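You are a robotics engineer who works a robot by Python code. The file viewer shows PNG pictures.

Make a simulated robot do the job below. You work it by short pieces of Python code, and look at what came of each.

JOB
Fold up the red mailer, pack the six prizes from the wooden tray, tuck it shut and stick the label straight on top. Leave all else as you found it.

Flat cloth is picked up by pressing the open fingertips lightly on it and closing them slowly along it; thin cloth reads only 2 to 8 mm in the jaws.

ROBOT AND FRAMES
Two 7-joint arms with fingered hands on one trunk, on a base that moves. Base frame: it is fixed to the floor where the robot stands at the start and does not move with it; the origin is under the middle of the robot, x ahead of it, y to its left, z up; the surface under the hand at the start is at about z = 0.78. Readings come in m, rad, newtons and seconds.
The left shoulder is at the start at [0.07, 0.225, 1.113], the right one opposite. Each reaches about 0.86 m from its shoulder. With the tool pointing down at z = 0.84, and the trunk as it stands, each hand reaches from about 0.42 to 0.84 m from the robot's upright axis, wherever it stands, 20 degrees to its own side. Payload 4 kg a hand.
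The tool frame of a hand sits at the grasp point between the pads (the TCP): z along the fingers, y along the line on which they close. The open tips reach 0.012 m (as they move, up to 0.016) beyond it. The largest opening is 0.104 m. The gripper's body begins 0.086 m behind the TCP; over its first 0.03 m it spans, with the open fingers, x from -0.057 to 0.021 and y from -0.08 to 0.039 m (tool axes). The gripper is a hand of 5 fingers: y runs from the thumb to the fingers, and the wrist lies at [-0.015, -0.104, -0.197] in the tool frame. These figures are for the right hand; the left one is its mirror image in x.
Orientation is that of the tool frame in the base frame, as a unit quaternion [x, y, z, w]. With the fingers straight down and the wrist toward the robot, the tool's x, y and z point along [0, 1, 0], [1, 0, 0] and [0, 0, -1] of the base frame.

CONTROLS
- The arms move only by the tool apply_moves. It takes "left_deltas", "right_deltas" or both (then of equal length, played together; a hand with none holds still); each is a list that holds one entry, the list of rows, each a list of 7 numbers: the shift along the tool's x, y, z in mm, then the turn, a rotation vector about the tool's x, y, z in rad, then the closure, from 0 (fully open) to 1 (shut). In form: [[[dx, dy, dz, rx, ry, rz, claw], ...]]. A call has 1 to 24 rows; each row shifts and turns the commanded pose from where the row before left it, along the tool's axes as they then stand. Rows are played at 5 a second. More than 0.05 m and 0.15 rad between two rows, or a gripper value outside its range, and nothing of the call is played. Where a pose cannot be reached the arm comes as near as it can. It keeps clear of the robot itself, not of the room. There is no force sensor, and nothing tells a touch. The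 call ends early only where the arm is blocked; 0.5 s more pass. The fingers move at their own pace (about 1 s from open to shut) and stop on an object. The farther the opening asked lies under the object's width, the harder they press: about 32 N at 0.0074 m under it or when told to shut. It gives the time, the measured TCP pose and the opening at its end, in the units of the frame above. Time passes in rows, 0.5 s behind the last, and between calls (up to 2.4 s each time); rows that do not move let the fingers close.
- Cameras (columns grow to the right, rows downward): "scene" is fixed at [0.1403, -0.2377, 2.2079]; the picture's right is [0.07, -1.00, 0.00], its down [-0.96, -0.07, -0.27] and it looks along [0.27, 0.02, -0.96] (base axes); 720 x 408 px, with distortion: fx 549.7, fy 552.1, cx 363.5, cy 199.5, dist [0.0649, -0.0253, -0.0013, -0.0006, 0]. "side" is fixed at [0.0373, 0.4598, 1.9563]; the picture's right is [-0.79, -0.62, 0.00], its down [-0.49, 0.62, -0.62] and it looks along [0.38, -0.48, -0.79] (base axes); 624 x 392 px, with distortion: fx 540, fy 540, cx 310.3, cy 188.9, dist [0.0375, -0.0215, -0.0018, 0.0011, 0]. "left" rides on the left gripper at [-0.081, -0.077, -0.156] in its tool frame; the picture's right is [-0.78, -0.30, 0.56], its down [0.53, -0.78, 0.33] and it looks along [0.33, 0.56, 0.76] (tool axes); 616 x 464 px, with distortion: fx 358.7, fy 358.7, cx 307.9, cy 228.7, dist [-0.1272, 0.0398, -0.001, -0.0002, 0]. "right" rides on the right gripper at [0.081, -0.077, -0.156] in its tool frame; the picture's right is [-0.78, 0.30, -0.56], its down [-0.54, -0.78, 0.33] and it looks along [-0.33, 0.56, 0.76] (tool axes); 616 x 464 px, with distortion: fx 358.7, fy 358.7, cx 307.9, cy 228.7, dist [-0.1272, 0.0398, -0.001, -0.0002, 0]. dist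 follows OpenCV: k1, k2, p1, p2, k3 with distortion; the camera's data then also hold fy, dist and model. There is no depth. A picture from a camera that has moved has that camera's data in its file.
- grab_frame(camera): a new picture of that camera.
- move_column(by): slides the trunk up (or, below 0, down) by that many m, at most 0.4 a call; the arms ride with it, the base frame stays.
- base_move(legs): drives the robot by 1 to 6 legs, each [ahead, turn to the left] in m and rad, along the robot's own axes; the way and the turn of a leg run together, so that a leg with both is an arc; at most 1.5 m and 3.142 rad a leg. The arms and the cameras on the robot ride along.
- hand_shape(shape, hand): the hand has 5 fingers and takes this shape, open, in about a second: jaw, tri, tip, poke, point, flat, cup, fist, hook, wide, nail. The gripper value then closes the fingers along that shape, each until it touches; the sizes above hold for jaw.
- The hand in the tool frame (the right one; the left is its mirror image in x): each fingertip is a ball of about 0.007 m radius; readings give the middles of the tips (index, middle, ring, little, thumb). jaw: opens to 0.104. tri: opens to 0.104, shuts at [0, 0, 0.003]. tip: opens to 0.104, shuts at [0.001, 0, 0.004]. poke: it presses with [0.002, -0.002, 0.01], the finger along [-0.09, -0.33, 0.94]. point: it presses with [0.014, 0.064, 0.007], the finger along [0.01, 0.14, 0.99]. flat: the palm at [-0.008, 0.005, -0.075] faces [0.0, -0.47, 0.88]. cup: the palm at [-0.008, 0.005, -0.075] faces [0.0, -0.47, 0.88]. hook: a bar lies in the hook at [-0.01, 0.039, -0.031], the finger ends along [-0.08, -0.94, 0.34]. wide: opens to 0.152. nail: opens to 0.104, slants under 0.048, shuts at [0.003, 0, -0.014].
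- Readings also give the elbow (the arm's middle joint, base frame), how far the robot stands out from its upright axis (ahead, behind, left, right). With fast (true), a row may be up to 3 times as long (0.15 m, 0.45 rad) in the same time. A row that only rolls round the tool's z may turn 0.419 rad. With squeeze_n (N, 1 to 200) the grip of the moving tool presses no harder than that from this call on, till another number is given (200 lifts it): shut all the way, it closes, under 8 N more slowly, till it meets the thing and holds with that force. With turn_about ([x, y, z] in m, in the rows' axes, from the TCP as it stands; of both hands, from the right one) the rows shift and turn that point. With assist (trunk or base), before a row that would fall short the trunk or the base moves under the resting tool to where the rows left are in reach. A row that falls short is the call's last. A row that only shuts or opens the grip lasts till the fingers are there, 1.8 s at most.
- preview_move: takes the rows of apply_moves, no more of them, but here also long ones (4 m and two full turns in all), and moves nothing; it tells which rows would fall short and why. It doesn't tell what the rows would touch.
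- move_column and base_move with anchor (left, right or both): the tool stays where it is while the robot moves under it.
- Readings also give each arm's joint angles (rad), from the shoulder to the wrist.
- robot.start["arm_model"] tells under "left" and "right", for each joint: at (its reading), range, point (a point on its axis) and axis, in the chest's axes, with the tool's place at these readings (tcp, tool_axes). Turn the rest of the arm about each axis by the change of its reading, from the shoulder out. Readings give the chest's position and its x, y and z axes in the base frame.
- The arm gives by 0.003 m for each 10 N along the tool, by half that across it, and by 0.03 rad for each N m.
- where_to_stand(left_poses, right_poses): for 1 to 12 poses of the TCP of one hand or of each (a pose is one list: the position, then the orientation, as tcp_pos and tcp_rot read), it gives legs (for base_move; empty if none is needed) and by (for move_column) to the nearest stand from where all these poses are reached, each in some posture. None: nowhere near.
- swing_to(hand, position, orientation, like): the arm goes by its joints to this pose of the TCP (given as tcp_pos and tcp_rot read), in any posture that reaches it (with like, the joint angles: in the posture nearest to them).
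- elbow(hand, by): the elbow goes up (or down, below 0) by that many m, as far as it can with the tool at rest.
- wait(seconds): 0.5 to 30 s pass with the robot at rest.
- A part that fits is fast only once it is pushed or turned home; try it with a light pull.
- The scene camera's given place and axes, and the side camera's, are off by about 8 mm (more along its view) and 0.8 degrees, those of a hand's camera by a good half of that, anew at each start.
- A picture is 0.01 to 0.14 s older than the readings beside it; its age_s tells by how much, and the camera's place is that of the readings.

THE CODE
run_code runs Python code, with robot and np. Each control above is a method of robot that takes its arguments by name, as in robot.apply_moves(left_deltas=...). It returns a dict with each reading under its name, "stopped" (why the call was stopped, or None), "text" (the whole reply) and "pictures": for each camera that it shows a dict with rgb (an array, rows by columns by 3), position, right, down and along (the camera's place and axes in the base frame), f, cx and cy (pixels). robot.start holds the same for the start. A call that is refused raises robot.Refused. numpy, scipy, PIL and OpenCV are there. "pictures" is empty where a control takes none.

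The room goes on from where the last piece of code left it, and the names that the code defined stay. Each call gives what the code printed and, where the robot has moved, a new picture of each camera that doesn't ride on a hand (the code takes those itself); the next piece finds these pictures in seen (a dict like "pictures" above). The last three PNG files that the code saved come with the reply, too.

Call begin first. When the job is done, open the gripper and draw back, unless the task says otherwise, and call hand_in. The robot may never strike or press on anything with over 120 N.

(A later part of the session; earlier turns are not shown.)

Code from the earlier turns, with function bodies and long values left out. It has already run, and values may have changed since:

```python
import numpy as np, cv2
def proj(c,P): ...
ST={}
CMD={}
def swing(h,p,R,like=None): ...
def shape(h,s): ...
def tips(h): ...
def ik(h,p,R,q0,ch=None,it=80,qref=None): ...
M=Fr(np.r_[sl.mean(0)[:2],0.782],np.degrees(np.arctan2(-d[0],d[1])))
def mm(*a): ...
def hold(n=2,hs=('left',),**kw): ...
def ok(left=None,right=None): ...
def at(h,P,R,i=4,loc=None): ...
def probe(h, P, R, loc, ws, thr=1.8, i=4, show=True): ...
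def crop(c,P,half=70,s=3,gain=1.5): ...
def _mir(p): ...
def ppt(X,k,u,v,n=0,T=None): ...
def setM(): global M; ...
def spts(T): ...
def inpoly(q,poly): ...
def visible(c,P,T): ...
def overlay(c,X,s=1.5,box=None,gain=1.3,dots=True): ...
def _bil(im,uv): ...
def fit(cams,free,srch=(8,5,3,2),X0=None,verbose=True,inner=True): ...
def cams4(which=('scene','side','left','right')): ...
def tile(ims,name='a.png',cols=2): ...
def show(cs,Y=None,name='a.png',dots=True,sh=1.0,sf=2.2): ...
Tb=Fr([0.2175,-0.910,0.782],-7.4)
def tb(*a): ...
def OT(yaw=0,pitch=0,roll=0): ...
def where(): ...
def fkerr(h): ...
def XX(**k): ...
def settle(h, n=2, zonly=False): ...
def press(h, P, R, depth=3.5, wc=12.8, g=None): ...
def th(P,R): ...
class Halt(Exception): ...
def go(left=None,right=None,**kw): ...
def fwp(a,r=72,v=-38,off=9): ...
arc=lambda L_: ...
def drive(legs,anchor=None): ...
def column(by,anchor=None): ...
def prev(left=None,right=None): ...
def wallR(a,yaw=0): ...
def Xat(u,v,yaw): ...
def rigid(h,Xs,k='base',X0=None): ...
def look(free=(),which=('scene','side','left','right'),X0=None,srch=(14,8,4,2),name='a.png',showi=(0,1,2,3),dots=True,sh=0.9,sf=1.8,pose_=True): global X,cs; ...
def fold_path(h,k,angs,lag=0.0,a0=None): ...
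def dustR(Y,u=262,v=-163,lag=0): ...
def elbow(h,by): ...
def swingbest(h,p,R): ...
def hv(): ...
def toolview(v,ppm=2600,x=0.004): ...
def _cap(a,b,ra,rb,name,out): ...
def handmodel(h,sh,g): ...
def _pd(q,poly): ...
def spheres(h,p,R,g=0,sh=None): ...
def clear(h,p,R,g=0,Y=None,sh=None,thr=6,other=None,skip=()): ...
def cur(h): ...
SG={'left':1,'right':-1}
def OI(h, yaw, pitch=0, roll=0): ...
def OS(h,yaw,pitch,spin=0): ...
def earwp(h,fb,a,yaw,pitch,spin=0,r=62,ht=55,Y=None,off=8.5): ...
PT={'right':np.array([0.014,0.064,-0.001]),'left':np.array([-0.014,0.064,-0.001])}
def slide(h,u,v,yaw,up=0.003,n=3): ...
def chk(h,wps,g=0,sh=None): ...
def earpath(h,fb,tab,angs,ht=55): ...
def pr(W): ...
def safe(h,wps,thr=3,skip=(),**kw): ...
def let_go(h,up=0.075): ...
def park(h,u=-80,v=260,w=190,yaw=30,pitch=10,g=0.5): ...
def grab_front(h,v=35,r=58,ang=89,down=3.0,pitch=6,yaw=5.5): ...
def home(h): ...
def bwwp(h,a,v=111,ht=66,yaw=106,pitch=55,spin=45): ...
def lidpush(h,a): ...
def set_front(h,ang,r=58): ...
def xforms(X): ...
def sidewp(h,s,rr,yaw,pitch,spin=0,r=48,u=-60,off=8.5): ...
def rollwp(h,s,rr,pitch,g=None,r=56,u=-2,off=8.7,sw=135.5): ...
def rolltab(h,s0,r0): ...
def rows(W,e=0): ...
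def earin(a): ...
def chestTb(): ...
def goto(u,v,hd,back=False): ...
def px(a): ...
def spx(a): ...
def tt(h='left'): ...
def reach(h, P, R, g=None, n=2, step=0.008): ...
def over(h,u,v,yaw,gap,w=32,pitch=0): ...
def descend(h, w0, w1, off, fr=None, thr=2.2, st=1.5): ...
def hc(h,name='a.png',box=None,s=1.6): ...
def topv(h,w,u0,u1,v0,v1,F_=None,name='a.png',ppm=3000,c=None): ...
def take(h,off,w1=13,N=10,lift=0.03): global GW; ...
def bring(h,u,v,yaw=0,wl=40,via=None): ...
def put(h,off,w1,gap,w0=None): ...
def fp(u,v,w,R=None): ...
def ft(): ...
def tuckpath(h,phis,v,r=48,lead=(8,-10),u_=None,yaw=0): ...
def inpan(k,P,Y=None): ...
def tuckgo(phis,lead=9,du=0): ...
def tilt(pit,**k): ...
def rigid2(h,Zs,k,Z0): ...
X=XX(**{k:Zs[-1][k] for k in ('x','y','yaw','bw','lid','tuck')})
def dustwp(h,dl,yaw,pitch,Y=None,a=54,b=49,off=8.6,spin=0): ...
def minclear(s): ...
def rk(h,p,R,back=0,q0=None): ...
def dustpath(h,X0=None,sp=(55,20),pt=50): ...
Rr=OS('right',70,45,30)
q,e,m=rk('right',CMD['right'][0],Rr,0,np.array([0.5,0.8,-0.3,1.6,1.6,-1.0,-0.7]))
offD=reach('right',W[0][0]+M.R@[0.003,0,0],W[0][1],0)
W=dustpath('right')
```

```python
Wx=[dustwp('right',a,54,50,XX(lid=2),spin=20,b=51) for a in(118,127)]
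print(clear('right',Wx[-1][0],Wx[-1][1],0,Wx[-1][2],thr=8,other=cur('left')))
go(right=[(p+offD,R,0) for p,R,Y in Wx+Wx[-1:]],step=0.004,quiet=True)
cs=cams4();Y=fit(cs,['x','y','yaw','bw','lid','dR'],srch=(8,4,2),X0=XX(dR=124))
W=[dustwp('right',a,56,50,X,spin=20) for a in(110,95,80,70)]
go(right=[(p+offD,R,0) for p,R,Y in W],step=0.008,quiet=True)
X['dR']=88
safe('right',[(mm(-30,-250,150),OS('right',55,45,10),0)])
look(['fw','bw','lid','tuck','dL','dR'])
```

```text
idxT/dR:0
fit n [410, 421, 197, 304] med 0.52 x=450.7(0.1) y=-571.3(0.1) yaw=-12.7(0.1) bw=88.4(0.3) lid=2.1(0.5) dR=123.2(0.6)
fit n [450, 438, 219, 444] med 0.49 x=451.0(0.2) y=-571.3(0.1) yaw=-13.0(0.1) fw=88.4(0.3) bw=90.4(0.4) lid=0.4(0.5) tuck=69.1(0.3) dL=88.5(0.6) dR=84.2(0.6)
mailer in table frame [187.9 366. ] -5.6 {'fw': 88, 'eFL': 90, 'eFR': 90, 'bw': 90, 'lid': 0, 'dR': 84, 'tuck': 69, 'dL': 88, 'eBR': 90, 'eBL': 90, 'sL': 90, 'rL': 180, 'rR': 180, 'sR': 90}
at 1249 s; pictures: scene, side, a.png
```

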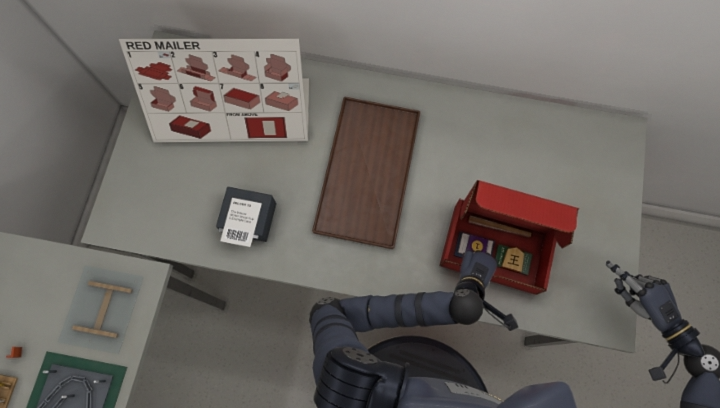

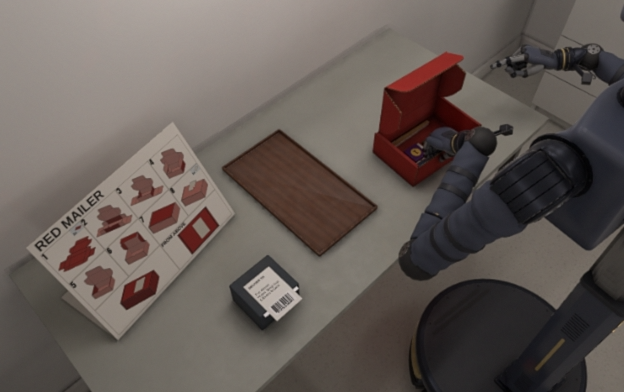

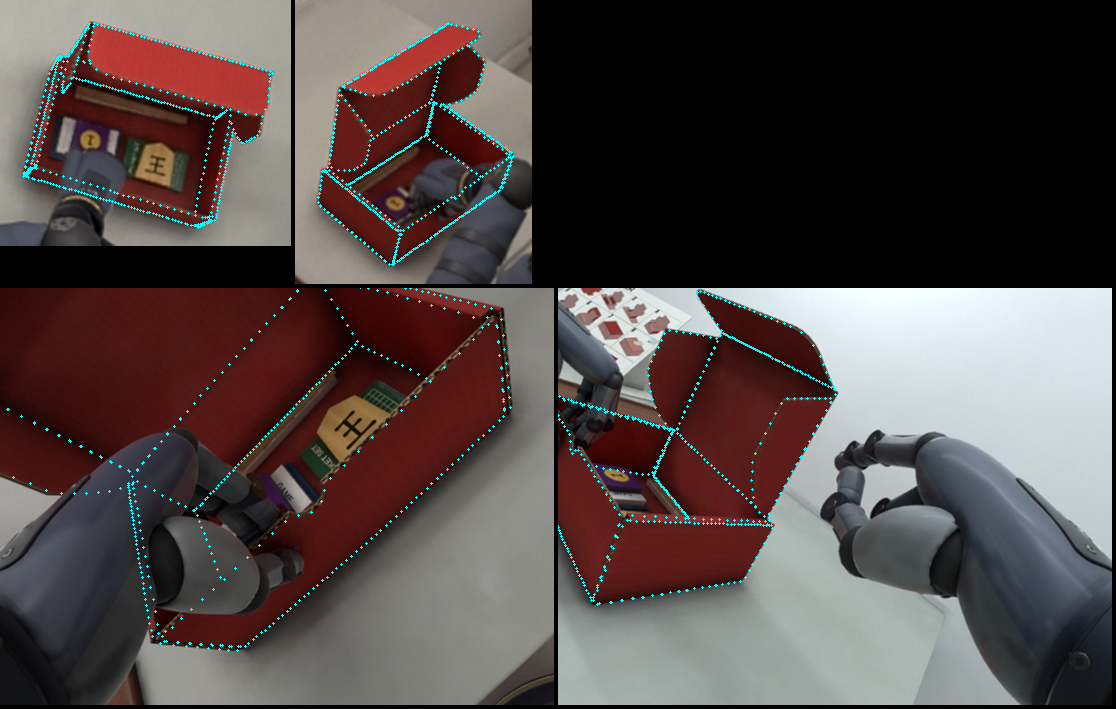

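```python
Wx=[dustwp('right',a,55,50,XX(lid=1),spin=20,b=50) for a in(70,85,100,112,122,130.5)]
safe('right',[(Wx[0][0]+offD,Wx[0][1],0)],thr=1)
go(right=[(p+offD,R,0) for p,R,Y in Wx[1:]+Wx[-1:]],step=0.005,quiet=True)
cs=cams4();Y=fit(cs,['x','y','yaw','bw','lid','dR'],srch=(8,4,2),X0=XX(dR=127))
W=[dustwp('right',a,56,50,X,spin=20) for a in(110,95,80,70)]
go(right=[(p+offD,R,0) for p,R,Y in W],step=0.008,quiet=True)
X['dR']=88
safe('right',[(mm(-30,-250,150),OS('right',55,45,10),0)])
let_go('left',up=0.06)
safe('left',[(mm(-70,120,150),OI('left',12,8),0.5),(mm(-50,250,170),OI('left',45,35),0.5)])
look(['fw','bw','lid','tuck','dL','dR'])
print(np.round(ST['left_joint angles'],2),np.round(ST['right_joint angles'],2))
```

```text
fit n [415, 425, 203, 313] med 0.55 x=450.7(0.2) y=-571.7(0.1) yaw=-12.8(0.1) bw=89.9(0.4) lid=1.0(0.5) dR=128.8(0.5)
fit n [475, 469, 511, 450] med 0.49 x=449.8(0.2) y=-571.0(0.1) yaw=-12.9(0.1) fw=88.9(0.3) bw=89.3(0.3) lid=1.4(0.5) tuck=70.2(0.5) dL=87.9(0.5) dR=88.8(0.6)
mailer in table frame [186.7 366.1] -5.5 {'fw': 89, 'eFL': 90, 'eFR': 90, 'bw': 89, 'lid': 1, 'dR': 89, 'tuck': 70, 'dL': 88, 'eBR': 90, 'eBL': 90, 'sL': 90, 'rL': 180, 'rR': 180, 'sR': 90}
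[-0.4   1.45 -0.14  2.24  0.4   0.03  0.71] [-0.24  0.82  0.16  1.85  2.14 -0.82 -1.22]
at 1264 s; pictures: scene, side, a.png
```

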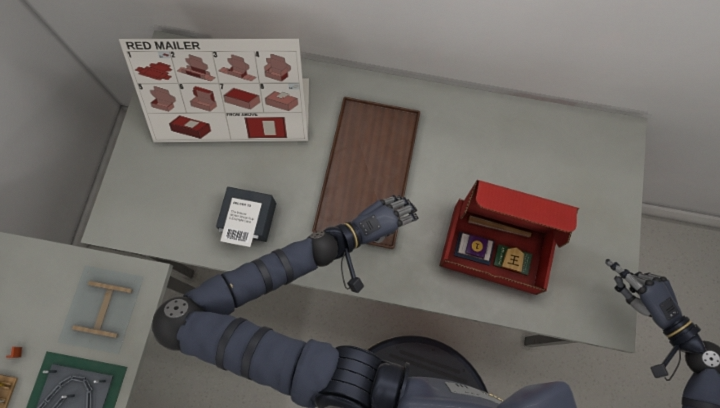

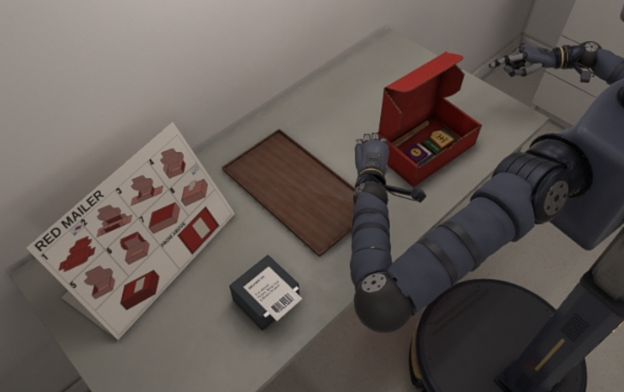

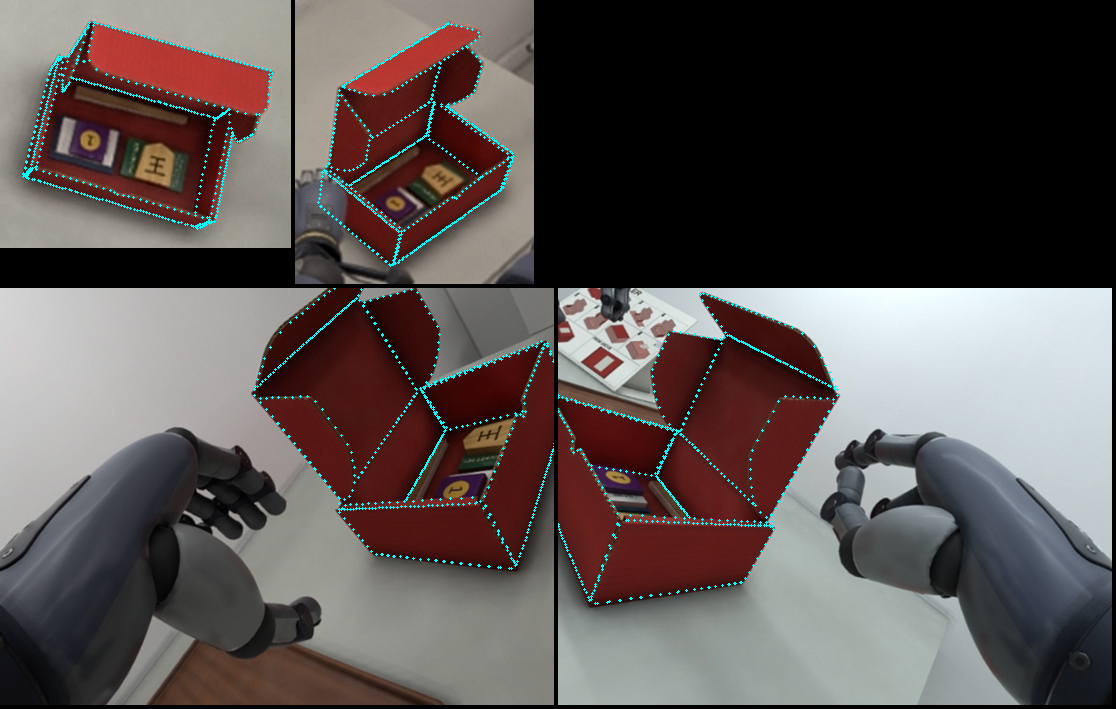

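```python
def lidwp(L,a,yaw,pitch,spin=0,v=62,tk=None,off=8.6,h='left',Y=None):
    Y=dict(Y or X);Y['lid']=L
    if tk is not None: Y['tuck']=tk
    P=ppt(Y,'lid',164+a,SG[h]*v,-off);R=OS(h,yaw,pitch,spin);return at(h,P,R,loc=PT[h]),R,Y
def tuckwp(L,tk,yaw,pitch,spin=0,v=-30,r=48,off=8.6,h='right'):
    Y=XX(lid=L,tuck=tk);P=ppt(Y,'tuck',324+r,v,-off);R=OS(h,yaw,pitch,spin);return at(h,P,R,loc=PT[h]),R,Y
qL=np.array([0.7,0.6,-0.6,1.3,1.6,-1.1,-0.6]);res=[]
for yaw in (85,95,105,115):
  for pitch in (30,45,60,75):
    for spin in (0,15,30,45):
        p,R,Y=lidwp(-2,140,yaw,pitch,spin,v=80)
        c=minclear(clear('left',p,R,0,Y,'point',thr=10,skip=(('idxT','lid'),)))
        if c<0: continue
        q,e,m=rk('left',p,R,0,qL)
        if e<0.003: res.append((-round(m,2),yaw,pitch,spin,c,np.round(q,1)))
for r in sorted(res,key=lambda r:r[0])[:12]: print(r)
qR=np.array(ST['right_joint angles'])
for L,tk in((50,66),(52,90),(55,107),(69,107)):
    p,R,Y=tuckwp(L,tk,55,45,0);q,e,m=rk('right',p,R,0,qR);print(L,tk,np.round(M.inv(p)*1000),clear('right',p,R,0,Y,thr=12,skip=(('idxT','tuck'),)),round(e,3),round(m,2))
```

```text
(np.float64(-0.44), 95, 45, 0, 0, array([ 0.8,  0.3, -0.4,  0.9,  1.9, -1.6, -1.5]))
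(np.float64(-0.34), 105, 30, 0, 2, array([ 1.1,  0.3, -0.7,  0.7,  1.9, -1.7, -1.5]))
(np.float64(-0.34), 115, 30, 15, 3, array([ 1.1,  0.4, -0.7,  0.7,  2. , -1.7, -1.4]))
(np.float64(-0.21), 105, 45, 0, 2, array([ 1.1,  0.2, -0.5,  0.4,  1.9, -1.8, -1.7]))
(np.float64(-0.2), 115, 45, 15, 4, array([ 1.1,  0.2, -0.5,  0.4,  1.9, -1.8, -1.6]))
50 66 [-99. -75. 129.] rng2/tuck:-9 mid2/tuck:-8 rng1/tuck:-7 lit1/tuck:-2 lit2/tuck:-2 mid1/tuck:-1 midT/tuck:-1 0.0 0.32
52 90 [-93. -75. 106.] rng1/tuck:-6 rng2/tuck:-6 lit1/tuck:-2 lit2/tuck:-2 mid2/tuck:2 rngT/tuck:2 mid1/tuck:3 0.0 0.4
55 107 [-84. -75.  88.] rng1/tuck:-4 rng2/tuck:-4 lit1/tuck:-2 lit2/tuck:-2 lit1/dR:1 lit2/dR:1 mid1/tuck:6 0.0 0.46
69 107 [-92. -75.  50.] lit2/tR:-9 lit2/sR:-8 litT/sR:-8 rng2/fw:-8 lit2/eFR:-6 lit2/iR:-5 litT/eFR:-5 0.0 0.56
at 1264 s; pictures: none, as the robot has not moved
```

```python
res=[]
for yaw in (0,15,30,45,60):
  for pitch in (15,30,45,60,75):
    for spin in (-30,0,30,60,90):
        cmin=99;mm_=9;q=qR;okk=True
        for L,tk in((50,64),(55,107),(69,107)):
            p,R,Y=tuckwp(L,tk,yaw,pitch,spin,v=-45)
            c=minclear(clear('right',p,R,0,Y,'point',thr=14,skip=(('idxT','tuck'),('idxT','fw'))));cmin=min(c,cmin)
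            if c<3: okk=False;break
            q,e,m=rk('right',p,R,0,q);mm_=min(m,mm_)
            if e>0.003: okk=False;break
        if okk: res.append((-round(float(mm_),2),yaw,pitch,spin,cmin,np.round(q,1)))
for r in sorted(res,key=lambda r:r[0])[:14]: print(r)
LP=[(-4,140,105,40),(3,140,104,40),(12,140,102,38),(22,134,98,35),(32,110,94,32),(42,88,90,28),(50,72,88,25),(55,64,86,22),(63,62,84,20),(69,62,82,18),(80,62,80,15),(90,62,80,15)]
q=qL
for L,a,yaw,pt in LP:
    p,R,Y=lidwp(L,a,yaw,pt,0,v=78,tk=70 if L<55 else 100);q,e,m=rk('left',p,R,0,q);print(L,np.round(M.inv(p)*1000),clear('left',p,R,0,Y,'point',thr=10,skip=(('idxT','lid'),)),round(e,3),round(m,2))
```

```text
(-0.47, 0, 60, 30, 7, array([-0.3,  0.2, -0.9,  1.8,  1.3,  1.2, -1. ]))
(-0.38, 15, 75, 90, 7, array([-0.3,  0. , -0.9,  1.8,  1.6,  1.3, -0.3]))
(-0.36, 15, 60, 60, 10, array([-0.3,  0.2, -0.9,  1.9,  1.6,  1.2, -0.8]))
(-0.35, 15, 60, 30, 10, array([-0.3,  0.4, -0.9,  1.9,  1.4,  1. , -0.9]))
(-0.34, 0, 60, 0, 8, array([-0.3,  0.5, -0.9,  1.9,  1.3,  1. , -1.2]))
(-0.33, 60, 75, 60, 4, array([-0.6, -0.1, -0. ,  1.9,  2.1, -0.6, -1.2]))
(-0.32, 0, 60, 60, 7, array([-0.3, -0.1, -0.9,  1.7,  1.5,  1.4, -0.8]))
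(-0.29, 45, 60, 30, 5, array([-0.6, -0. , -0. ,  1.9,  2. , -0.6, -1.6]))
(-0.28, 0, 45, 30, 9, array([-0.4,  0.2, -0.9,  2. ,  1.6,  1.2, -1.4]))
(-0.28, 30, 60, 30, 9, array([-0.2,  0.6, -1. ,  1.9,  1.4,  0.9, -0.7]))
(-0.27, 15, 60, 90, 9, array([-0.3, -0.1, -0.9,  2. ,  1.8,  1.4, -0.7]))
(-0.26, 30, 75, 90, 6, array([-0.3,  0.2, -1. ,  2. ,  1.7,  1.1, -0.3]))
(-0.24, 15, 60, -30, 4, array([-0.6, -0. ,  0.1,  2. ,  1.8, -0.7, -2.3]))
(-0.23, 0, 45, 60, 10, array([-0.3, -0.1, -0.9,  1.9,  1.7,  1.5, -1.1]))
-4 [129. 121. 180.] idx2/lid:2 idx2/tuck:4 idxT/tuck:5 thbT/dL:5 thbT/lid:5 idx1/lid:9 idx1/tuck:9 0.0 0.24
3 [111. 122. 182.] idx2/lid:3 thbT/dL:5 thbT/lid:5 idx2/tuck:6 idxT/tuck:6 0.0 0.32
12 [ 88. 124. 182.] thbT/dL:3 thbT/lid:3 idx2/lid:4 idx2/tuck:8 idxT/tuck:8 0.0 0.42
22 [ 64. 127. 174.] thbT/dL:2 thbT/lid:2 idx2/lid:6 0.0 0.54
32 [ 51. 131. 147.] thbT/dL:1 thbT/lid:1 idx2/lid:7 0.0 0.62
42 [ 45. 134. 124.] thbT/dL:1 thbT/lid:1 idx2/lid:8 0.0 0.71
50 [ 46. 136. 109.] thbT/dL:3 thbT/lid:3 idx2/lid:9 0.0 0.75
55 [ 46. 138. 103.] thbT/dL:4 thbT/lid:4 0.0 0.79
63 [ 40. 139.  97.] thbT/dL:6 thbT/lid:6 0.0 0.84
69 [ 34. 140.  94.] thbT/dL:8 thbT/lid:8 0.0 0.88
80 [ 27. 141.  86.]  0.0 0.86
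90 [ 24. 141.  75.]  0.0 0.87
at 1264 s; pictures: none, as the robot has not moved
```

```python
LP=[(-4,138,105,38),(3,138,104,36),(12,138,102,30),(22,132,98,23),(32,110,94,18),(42,88,90,15),(50,72,88,14),(55,64,86,14),(63,62,84,14),(69,62,82,14),(80,62,80,14),(90,62,80,14)]
WL=[lidwp(L,a,yaw,pt,0,v=78) for L,a,yaw,pt in LP]
for p,R,Y in WL[:8]: print(Y['lid'],clear('left',p,R,0,Y,'point',thr=6,skip=(('idxT','lid'),)))
go(left=[(mm(30,270,220),OS('left',80,40,10),0)],quiet=True)
shape('left','point')
p0,R0,_=WL[0]
print(prev(left=[(p0+M.R@[0.005,0.09,0],R0,0)]+[(p,R,0) for p,R,Y in WL])[:300])
safe('left',[(p0+M.R@[0.005,0.09,0],R0,0),(p0+M.R@[0.003,0,0],R0,0)],thr=1)
offL=reach('left',p0+M.R@[0.002,0,0],R0,0);print(offL*1000,inpan('lid',tips('left')[0]))
go(left=[(p+offL,R,0) for p,R,Y in WL[1:5]],step=0.006,astep=0.06,quiet=True);hold(2,('left',))
look(['fw','bw','lid','tuck','dL','dR'],X0=XX(lid=31));print(inpan('lid',tips('left')[0]))
```

```text
-4 idx2/lid:2 idx2/tuck:5 thbT/dL:5 thbT/lid:5
3 idx2/lid:3 thbT/dL:5 thbT/lid:5
12 idx2/lid:4 thbT/dL:4 thbT/lid:4
22 thbT/dL:4 thbT/lid:4 idx2/lid:6
32 thbT/dL:5 thbT/lid:5
42 
50 
55 
left point [[-0.0142, 0.0662, -0.0027], [0.0098, -0.0068, -0.0555], [0.0247, -0.0113, -0.0577], [0.0367, -0.011, -0.0612], [-0.0189, 0.0331, -0.0271]] 0.0001
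left hand would fall short: row 1 (row 1: the arm is stretched; short by 0.006 m and 0.017 rad; another posture of the arm reaches the last pose; with assist the robot looks for a place from which the rows are in reach)
left fingertips at the last pose, as now bent (base frame): [[0.488, -0.502, 0.8
left hand would fall short: row 1 (row 1: the arm is stretched; short by 0.006 m and 0.017 rad; another posture of the arm reaches the last pose; with assist the robot looks for a place from which the rows are in reach)
left fingertips at the last pose, as now bent (base frame): [[0.57, -0.519, 1.003], [0.634, -0.45, 1.0], [0.65, -0.453, 0.999], [0.661, -0.457, 1.002], [0.586, -0.48, 1.002]]
Traceback (most recent call last):
  File "code166", line 9, in <module>
    safe('left',[(p0+M.R@[0.005,0.09,0],R0,0),(p0+M.R@[0.003,0,0],R0,0)],thr=1)
    ~~~~^^^^^^^^^^^^^^^^^^^^^^^^^^^^^^^^^^^^^^^^^^^^^^^^^^^^^^^^^^^^^^^^^^^^^^^
Halt: preview
at 1268 s; pictures: scene, side
```

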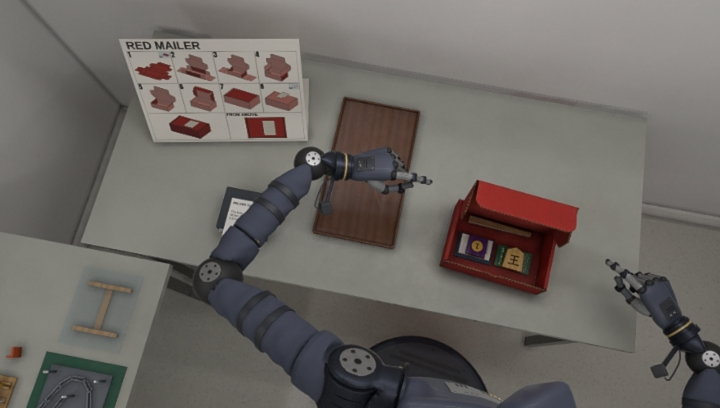

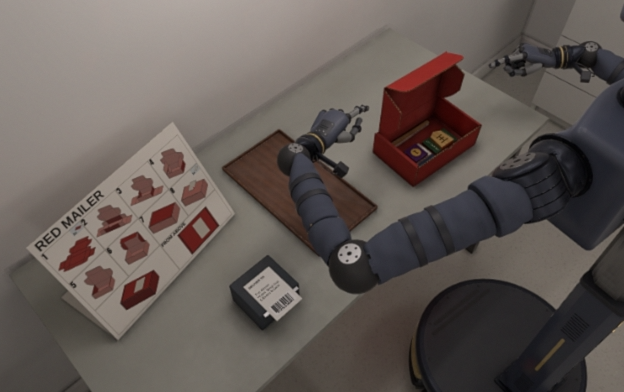

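```python
pa,Ra,_=lidwp(-4,138,92,34,0,v=145)
safe('left',[(pa,Ra,0),(p0+M.R@[0.001,0.02,0],R0,0),(p0,R0,0)],thr=1)
offL=reach('left',p0,R0,0);print(offL*1000,inpan('lid',tips('left')[0]))
go(left=[(p+offL,R,0) for p,R,Y in WL[1:5]],step=0.006,astep=0.06,quiet=True);hold(2,('left',))
look(['fw','bw','lid','tuck','dL','dR'],X0=XX(lid=31));print(inpan('lid',tips('left')[0]))
```

```text
[-0.3046  0.4508  1.9935] [298.3134  79.0387 -21.696 ]
fit n [257, 193, 82, 214] med 0.73 x=440.7(0.6) y=-571.8(0.3) yaw=-6.6(0.2) fw=79.7(0.5) bw=87.7(0.8) lid=24.8(1.0) tuck=89.3(1.2) dL=87.0(1.2) dR=81.3(1.5)
mailer in table frame [177.8 364.1] 0.8 {'fw': 80, 'eFL': 90, 'eFR': 90, 'bw': 88, 'lid': 25, 'dR': 81, 'tuck': 89, 'dL': 87, 'eBR': 90, 'eBL': 90, 'sL': 90, 'rL': 180, 'rR': 180, 'sR': 90}
[267.4794  76.9695  -5.3117]
at 1278 s; pictures: scene, side, a.png
```

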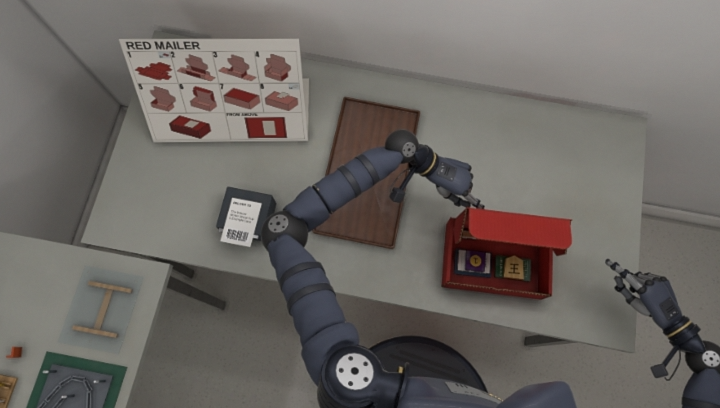

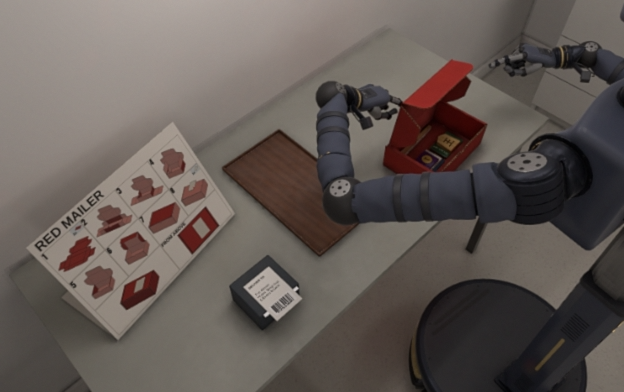

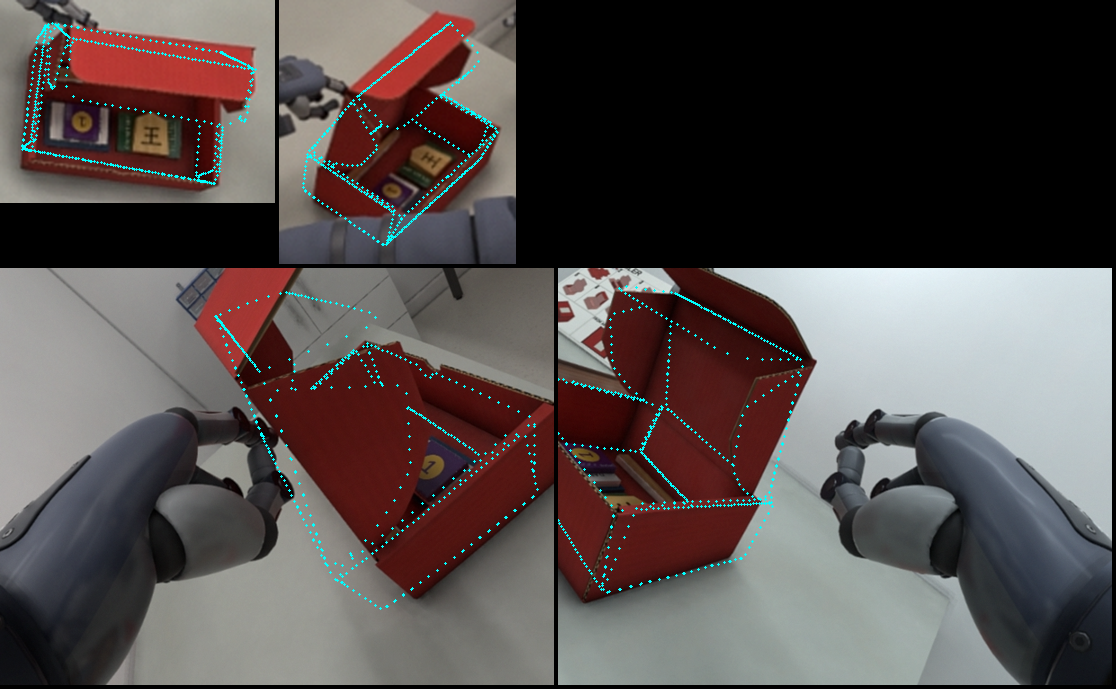

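```python
def score(Y,cs):
    T=xforms(Y);P,D=spts(T);s=0
    for c in cs:
        a=c['rgb'].astype(np.float32);rn=cv2.GaussianBlur((a[...,0]-(a[...,1]+a[...,2])/2)/(a.sum(-1)+30),(0,0),0.8)
        g=np.hypot(cv2.Sobel(rn,cv2.CV_32F,1,0),cv2.Sobel(rn,cv2.CV_32F,0,1));uv=proj(c,P);v=visible(c,P,T)
        s+=np.nansum(np.minimum(cv2.remap(g,uv[v,0][None].astype(np.float32),uv[v,1][None].astype(np.float32),cv2.INTER_LINEAR),0.5))
    return s
best=[]
for dx,yw,L in((424,-3,15),(430,-1,18),(418,0,12),(425,-5,20)):
    Y=XX(x=dx,y=-568,yaw=yw,lid=L,fw=89,bw=90,tuck=70,dL=88,dR=89)
    Y=fit(cs,['x','y','yaw','lid'],X0=Y,srch=(20,14,8,4,2));best.append((score(Y,cs),Y));print(round(best[-1][0]))
X=max(best,key=lambda a:a[0])[1]
X=fit(cs,['x','y','yaw','lid','fw','bw','tuck','dL','dR'],srch=(4,2));setM();where();show(cs,X,sh=0.9,sf=1.8);print(inpan('lid',tips('left')[0]))
```

```text
fit n [330, 368, 300, 392] med 0.52 x=419.2(0.2) y=-566.7(0.2) yaw=-3.1(0.1) lid=6.9(0.1)
580
fit n [328, 366, 300, 388] med 0.51 x=419.2(0.2) y=-566.7(0.2) yaw=-3.1(0.1) lid=6.9(0.1)
580
fit n [330, 367, 300, 390] med 0.51 x=419.2(0.2) y=-566.7(0.2) yaw=-3.1(0.1) lid=6.9(0.1)
580
fit n [329, 370, 300, 391] med 0.51 x=419.2(0.2) y=-566.7(0.2) yaw=-3.1(0.1) lid=6.9(0.1)
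580
fit n [343, 376, 230, 374] med 0.43 x=420.4(0.2) y=-566.8(0.2) yaw=-3.1(0.1) lid=5.3(0.3) fw=88.7(0.4) bw=91.4(0.3) tuck=70.0(0.4) dL=86.8(0.7) dR=88.9(0.7)
mailer in table frame [157.  366.5] 4.3 {'fw': 89, 'eFL': 90, 'eFR': 90, 'bw': 91, 'lid': 5, 'dR': 89, 'tuck': 70, 'dL': 87, 'eBR': 90, 'eBL': 90, 'sL': 90, 'rL': 180, 'rR': 180, 'sR': 90}
[261.4265  69.8793  -6.9449]
at 1278 s; pictures: a.png
```

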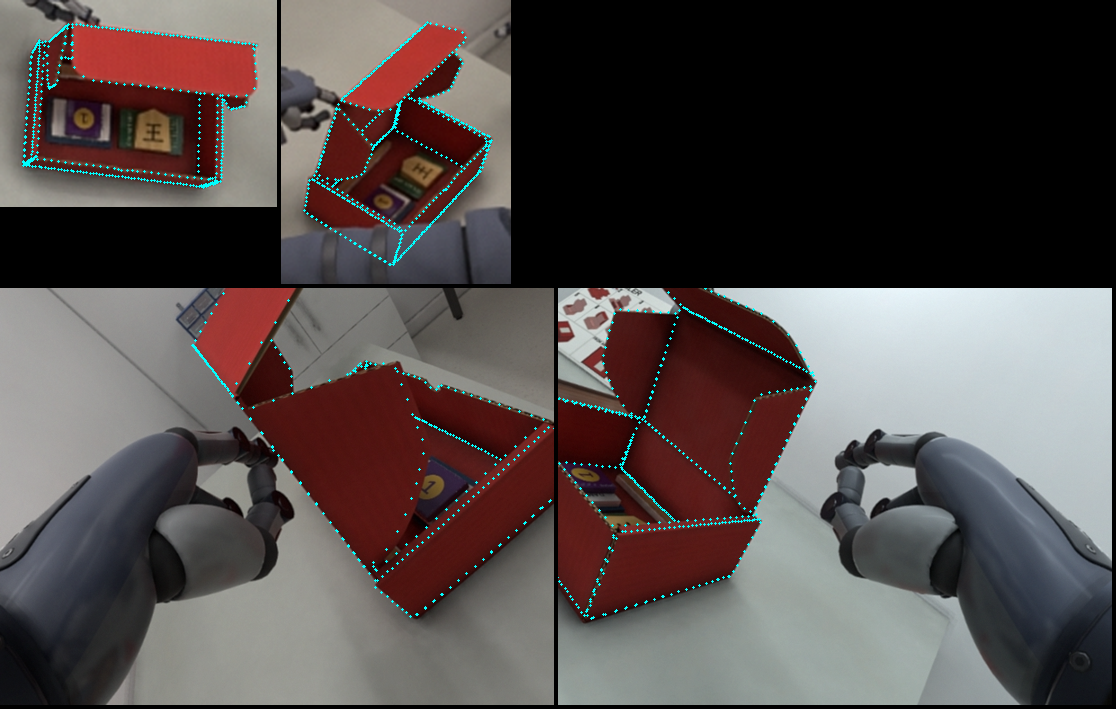

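```python
print(np.round(M.inv(ST['chest position'])*1000))
def stopwp(yaw,pitch,spin,v=55,w=62,off=8.6):
    P=ppt(X,'fw',-81.5-w,v,-off);R=OS('right',yaw,pitch,spin);return at('right',P,R,loc=PT['right']),R
res=[]
for yaw in (0,15,30,45,60):
  for pitch in (30,45,60,75):
    for spin in (0,30,60,90):
        p,R=stopwp(yaw,pitch,spin)
        cmin=minclear(clear('right',p,R,0,XX(lid=58),'point',thr=14,skip=(('idxT','fw'),)))
        if cmin<4: continue
        q,e,m=rk('right',p,R,0,qR);mm_=m;okk=e<0.003
        for L,tk in((55,64),(57,107),(69,107)):
            if not okk: break
            p,R,Y=tuckwp(L,tk,yaw,pitch,spin,v=45)
            c=minclear(clear('right',p,R,0,Y,'point',thr=14,skip=(('idxT','tuck'),('idxT','fw'))));cmin=min(c,cmin)
            if c<3: okk=False;break
            q,e,m=rk('right',p,R,0,q);mm_=min(m,mm_)
            if e>0.003: okk=False;break
        if okk: res.append((-round(float(mm_),2),yaw,pitch,spin,cmin,np.round(q,1)))
for r in sorted(res,key=lambda r:r[0])[:14]: print(r)
```

```text
[-444.  120.  432.]
(-0.45, 15, 60, 60, 8, array([-0.3,  0.2, -1.1,  1.8,  1.5,  1.2, -0.7]))
(-0.36, 0, 45, 30, 8, array([-0.4,  0.2, -1.1,  1.9,  1.6,  1.2, -1.3]))
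(-0.32, 0, 60, 60, 8, array([-0.3, -0.1, -1.1,  1.7,  1.4,  1.4, -0.7]))
(-0.32, 15, 60, 90, 8, array([-0.4, -0. , -1.1,  1.9,  1.7,  1.3, -0.7]))
(-0.31, 15, 45, 60, 8, array([-0.4,  0.1, -1.1,  2. ,  1.7,  1.2, -1.2]))
(-0.3, 30, 60, 60, 7, array([-0.3,  0.4, -1.1,  2. ,  1.6,  1. , -0.7]))
(-0.27, 0, 45, 60, 9, array([-0.4, -0.1, -1.1,  1.8,  1.6,  1.4, -1.1]))
(-0.24, 30, 60, 90, 7, array([-0.4,  0.2, -1.1,  2.1,  1.9,  1.2, -0.8]))
(-0.23, 15, 30, 60, 6, array([-0.4, -0. , -1. ,  2.1,  1.9,  1.4, -1.6]))
(-0.22, 0, 30, 30, 6, array([-0.4,  0.1, -1.1,  2.1,  1.9,  1.3, -1.7]))
(-0.22, 15, 45, 30, 8, array([-0.3,  0.4, -1.1,  2.1,  1.7,  1. , -1.3]))
(-0.21, 45, 60, 60, 6, array([-0.2,  0.6, -1.1,  2.1,  1.7,  0.7, -0.7]))
(-0.21, 45, 75, 90, 4, array([-0.3,  0.5, -1.1,  2.1,  1.8,  0.9, -0.3]))
(-0.2, 0, 45, 0, 8, array([-0.3,  0.5, -1.1,  2.1,  1.7,  1. , -1.6]))
at 1278 s; pictures: none, as the robot has not moved
```

```python
pA,RA=stopwp(22,58,55,v=58)
pb,Rb,_=lidwp(-2,138,100,30,0,v=76)
go(left=[(CMD['left'][0]+M.R@[0.014,0,0.004],None)],step=0.006,quiet=True)
X['lid']=3
safe('left',[(pb+offL,Rb,0)],thr=0,step=0.01)
via=[(mm(-110,-200,130),OS('right',50,50,30),0),(pA+M.R@[-0.035,-0.08,0.03],OS('right',30,55,50),0),(pA+M.R@[-0.02,0,0],RA,0)]
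print(prev(right=via+[(pA,RA,0)])[:300])
safe('right',via)
look(['fw','bw','lid','tuck','dL','dR'],showi=None)
pA,RA=stopwp(22,58,55,v=58)
offA=reach('right',pA+M.R@[-0.005,0,0],RA,0);print(offA*1000,inpan('fw',tips('right')[0]),inpan('lid',tips('left')[0]))
look(['fw','bw','lid','tuck','dL','dR']);print(np.round(Tb.inv(ST['right_elbow'])*1000))
```

```text
right hand would fall short: row 2, 3, 4 (row 2: the arm would meet the robot's body; short by 0.009 m and 0.017 rad; another posture of the arm reaches the last pose; with assist the robot looks for a place from which the rows are in reach)
right fingertips at the last pose, as now bent (base frame
right hand would fall short: row 2, 3 (row 2: the arm would meet the robot's body; short by 0.009 m and 0.017 rad; another posture of the arm reaches the last pose; with assist the robot looks for a place from which the rows are in reach)
right fingertips at the last pose, as now bent (base frame): [[0.312, -0.502, 0.844], [0.222, -0.487, 0.824], [0.213, -0.497, 0.815], [0.207, -0.506, 0.809], [0.273, -0.485, 0.845]]
Traceback (most recent call last):
  File "code170", line 9, in <module>
    safe('right',via)
    ~~~~^^^^^^^^^^^^^
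Halt: preview
at 1280 s; pictures: scene, side
```

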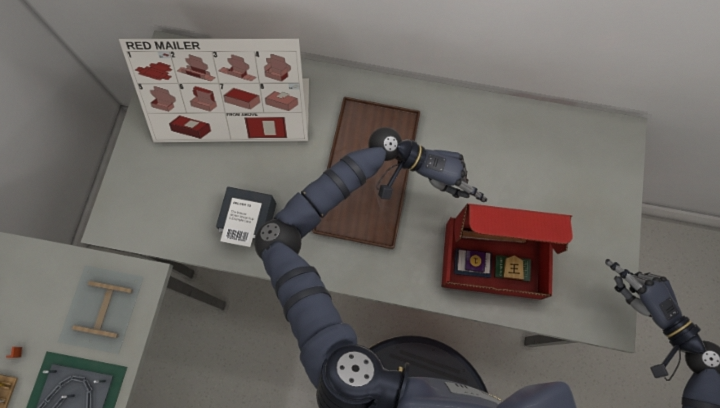

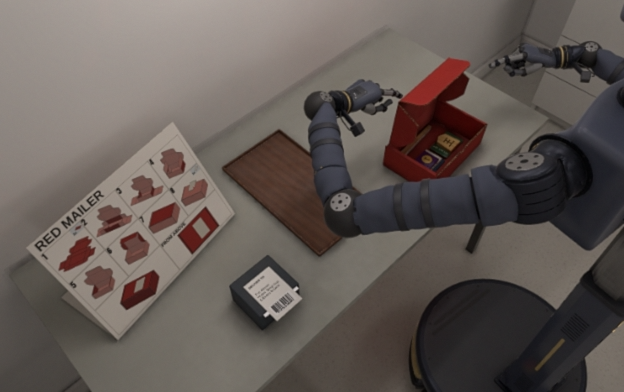

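```python
qL=np.array(ST['left_joint angles'])
for back in (0,30,50,70):
    q,e,m=rk('left',CMD['left'][0],CMD['left'][1],back,qL);print(back,np.round(q,2),round(e,3))
for yaw,pt,sp in((35,58,55),(45,60,60),(45,60,30),(55,65,60),(45,45,45),(30,35,45)):
    pA,RA=stopwp(yaw,pt,sp,v=55)
    T=[tuckwp(L,tk,yaw,pt,sp,v=45) for L,tk in((55,64),(57,107),(69,107))]
    via=[(mm(-110,-200,130),OS('right',50,50,30),0),(pA+M.R@[-0.02,-0.08,0.02],RA,0),(pA+M.R@[-0.012,0,0],RA,0),(pA,RA,0)]+[(p,R,0) for p,R,Y in T]
    print(yaw,pt,sp,clear('right',pA,RA,0,XX(lid=58),thr=8,skip=(('idxT','fw'),)),'|',[clear('right',p,R,0,Y,thr=6,skip=(('idxT','fw'),('idxT','tuck'))) for p,R,Y in T],prev(right=via)[:120])
```

```text
0 [ 1.14  0.85 -1.29  1.45 -0.7   0.99  1.74] 0.0
30 [ 1.17  0.78 -1.29  1.29 -0.68  1.07  1.7 ] 0.0
50 [ 1.19  0.72 -1.29  1.18 -0.68  1.12  1.67] 0.0
70 [ 1.21  0.66 -1.29  1.05 -0.67  1.18  1.64] 0.0
35 58 55 idx2/fw:8 | ['', '', ''] right hand would fall short: row 3 (row 3: the arm would meet the robot's body; short by 0.018 m and 0.0 rad; another po
45 60 60 idx2/fw:7 | ['', '', ''] every row is in reach
right fingertips at the last pose, as now bent (base frame): [[0.341, -0.517, 0.871], [0.251, -0.5
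45 60 30 lit2/table:2 litT/table:2 idx2/fw:6 rng2/table:6 rngT/table:6 | ['', '', ''] every row is in reach
right fingertips at the last pose, as now bent (base frame): [[0.341, -0.517, 0.87], [0.267, -0.56
55 65 60 lit2/table:1 litT/table:1 idx2/fw:5 | ['', '', 'idx2/fw:5 idx2/tuck:6'] every row is in reach
right fingertips at the last pose, as now bent (base frame): [[0.341, -0.517, 0.871], [0.256, -0.5
45 45 45 idx2/fw:5 | ['', '', 'idx2/tuck:6'] every row is in reach
right fingertips at the last pose, as now bent (base frame): [[0.341, -0.517, 0.87], [0.254, -0.55
30 35 45 idx2/fw:5 | ['', '', 'idx2/tuck:6'] right hand would fall short: row 5 (row 5: the arm would meet the robot's body; short by 0.028 m and 0.0 rad; another po
at 1280 s; pictures: scene, side
```

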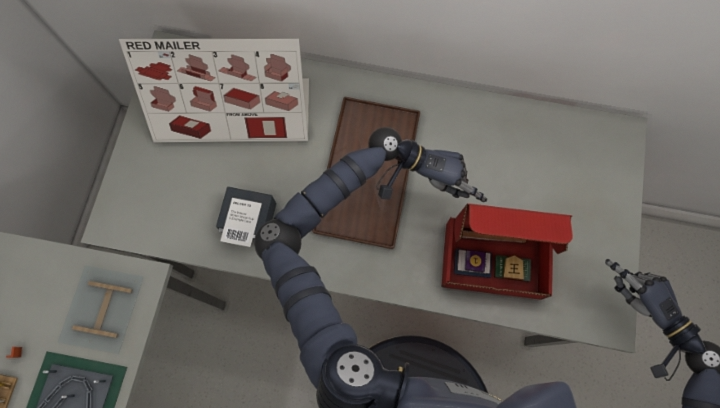

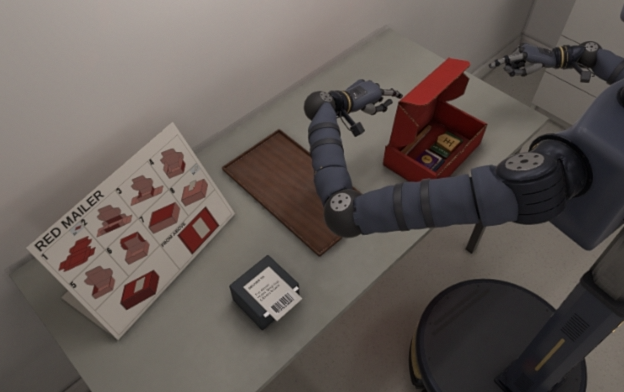

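```python
drive([[-0.05,0.0]],anchor='left')
print(inpan('lid',tips('left')[0]))
OA=(40,60,60)
pA,RA=stopwp(*OA,v=58)
via=[(mm(-120,-200,130),OS('right',50,50,30),0),(pA+M.R@[-0.025,-0.08,0.02],RA,0),(pA+M.R@[-0.015,0,0],RA,0)]
safe('right',via)
look(['fw','bw','lid','tuck','dL','dR'],showi=None)
pA,RA=stopwp(*OA,v=58)
offA=reach('right',pA+M.R@[-0.004,0,0],RA,0);print(offA*1000,inpan('fw',tips('right')[0]),inpan('lid',tips('left')[0]))
look(['fw','bw','lid','tuck','dL','dR']);print(np.round(Tb.inv(ST['right_elbow'])*1000))
```

```text
base None [-0.0643, -0.4115, -0.258] [-342.  459.  432.] -7.4
[299.9133  77.7206 -22.9047]
fit n [376, 426, 256, 241] med 0.47 x=419.6(0.3) y=-566.1(0.2) yaw=-3.1(0.1) fw=88.6(0.3) bw=91.5(0.3) lid=1.7(0.4) tuck=68.4(0.2) dL=86.0(0.7) dR=89.6(0.8)
mailer in table frame [156.1 367.1] 4.3 {'fw': 89, 'eFL': 90, 'eFR': 90, 'bw': 91, 'lid': 2, 'dR': 90, 'tuck': 68, 'dL': 86, 'eBR': 90, 'eBL': 90, 'sL': 90, 'rL': 180, 'rR': 180, 'sR': 90}
[-1.1709 -0.9317 -0.2047] [-143.5507   58.3093  -12.3836] [299.6578  75.7273 -21.8926]
fit n [382, 421, 242, 261] med 0.49 x=419.5(0.3) y=-566.1(0.2) yaw=-3.1(0.1) fw=88.5(0.3) bw=91.4(0.3) lid=1.8(0.4) tuck=68.4(0.3) dL=86.4(0.6) dR=89.9(0.8)
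mailer in table frame [156. 367.] 4.3 {'fw': 89, 'eFL': 90, 'eFR': 90, 'bw': 91, 'lid': 2, 'dR': 90, 'tuck': 68, 'dL': 86, 'eBR': 90, 'eBL': 90, 'sL': 90, 'rL': 180, 'rR': 180, 'sR': 90}
[-487.  299.  165.]
at 1288 s; pictures: scene, side, a.png
```

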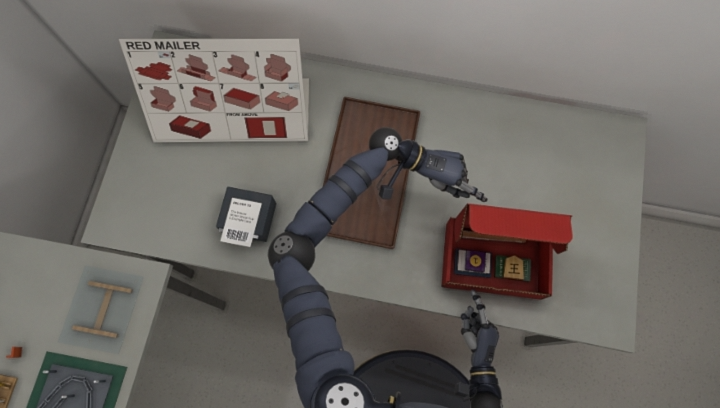

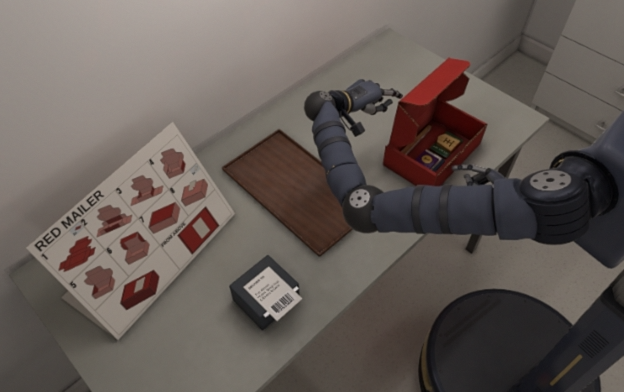

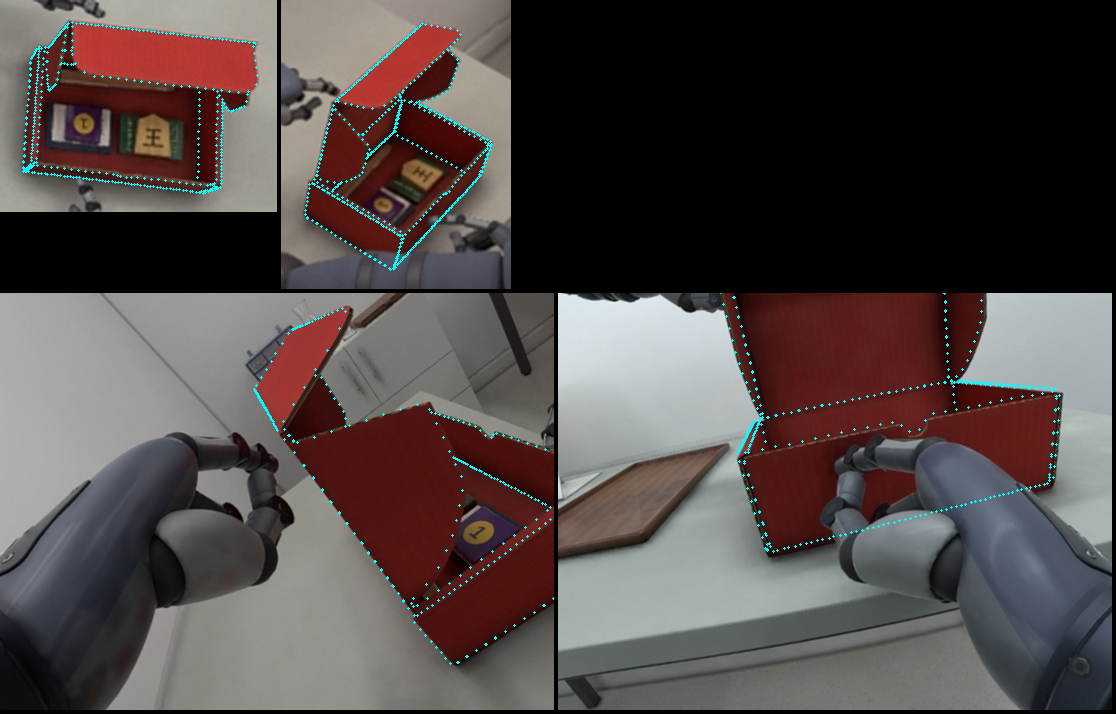

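```python
pA,RA=stopwp(*OA,v=70,w=64)
go(right=[(pA+offA+M.R@[-0.003,0,0],RA,0),(pA+offA,RA,0)],step=0.006,quiet=True)
LP=[(3,138,100,30),(12,138,99,27),(22,136,97,22),(30,128,94,18)]
WL=[lidwp(L,a,yaw,pt,0,v=76,Y=XX(bw=90.5)) for L,a,yaw,pt in LP]
go(left=[(p+offL,R,0) for p,R,Y in WL[:3]],step=0.006,astep=0.06,quiet=True);hold(2,('left',))
look(['fw','bw','lid','tuck','dL','dR'],X0=XX(lid=19));print(inpan('lid',tips('left')[0]),inpan('fw',tips('right')[0]))
```

```text
fit n [298, 393, 452, 263] med 0.59 x=422.0(0.2) y=-566.7(0.2) yaw=-3.6(0.1) fw=89.6(0.3) bw=92.5(0.2) lid=18.7(0.3) tuck=70.7(0.7) dL=84.2(0.7) dR=86.4(0.8)
mailer in table frame [158.6 366.7] 3.8 {'fw': 90, 'eFL': 90, 'eFR': 90, 'bw': 92, 'lid': 19, 'dR': 86, 'tuck': 71, 'dL': 84, 'eBR': 90, 'eBL': 90, 'sL': 90, 'rL': 180, 'rR': 180, 'sR': 90}
[300.0569  76.967   -6.0593] [-142.7182   71.5551  -12.1008]
at 1293 s; pictures: scene, side, a.png
```

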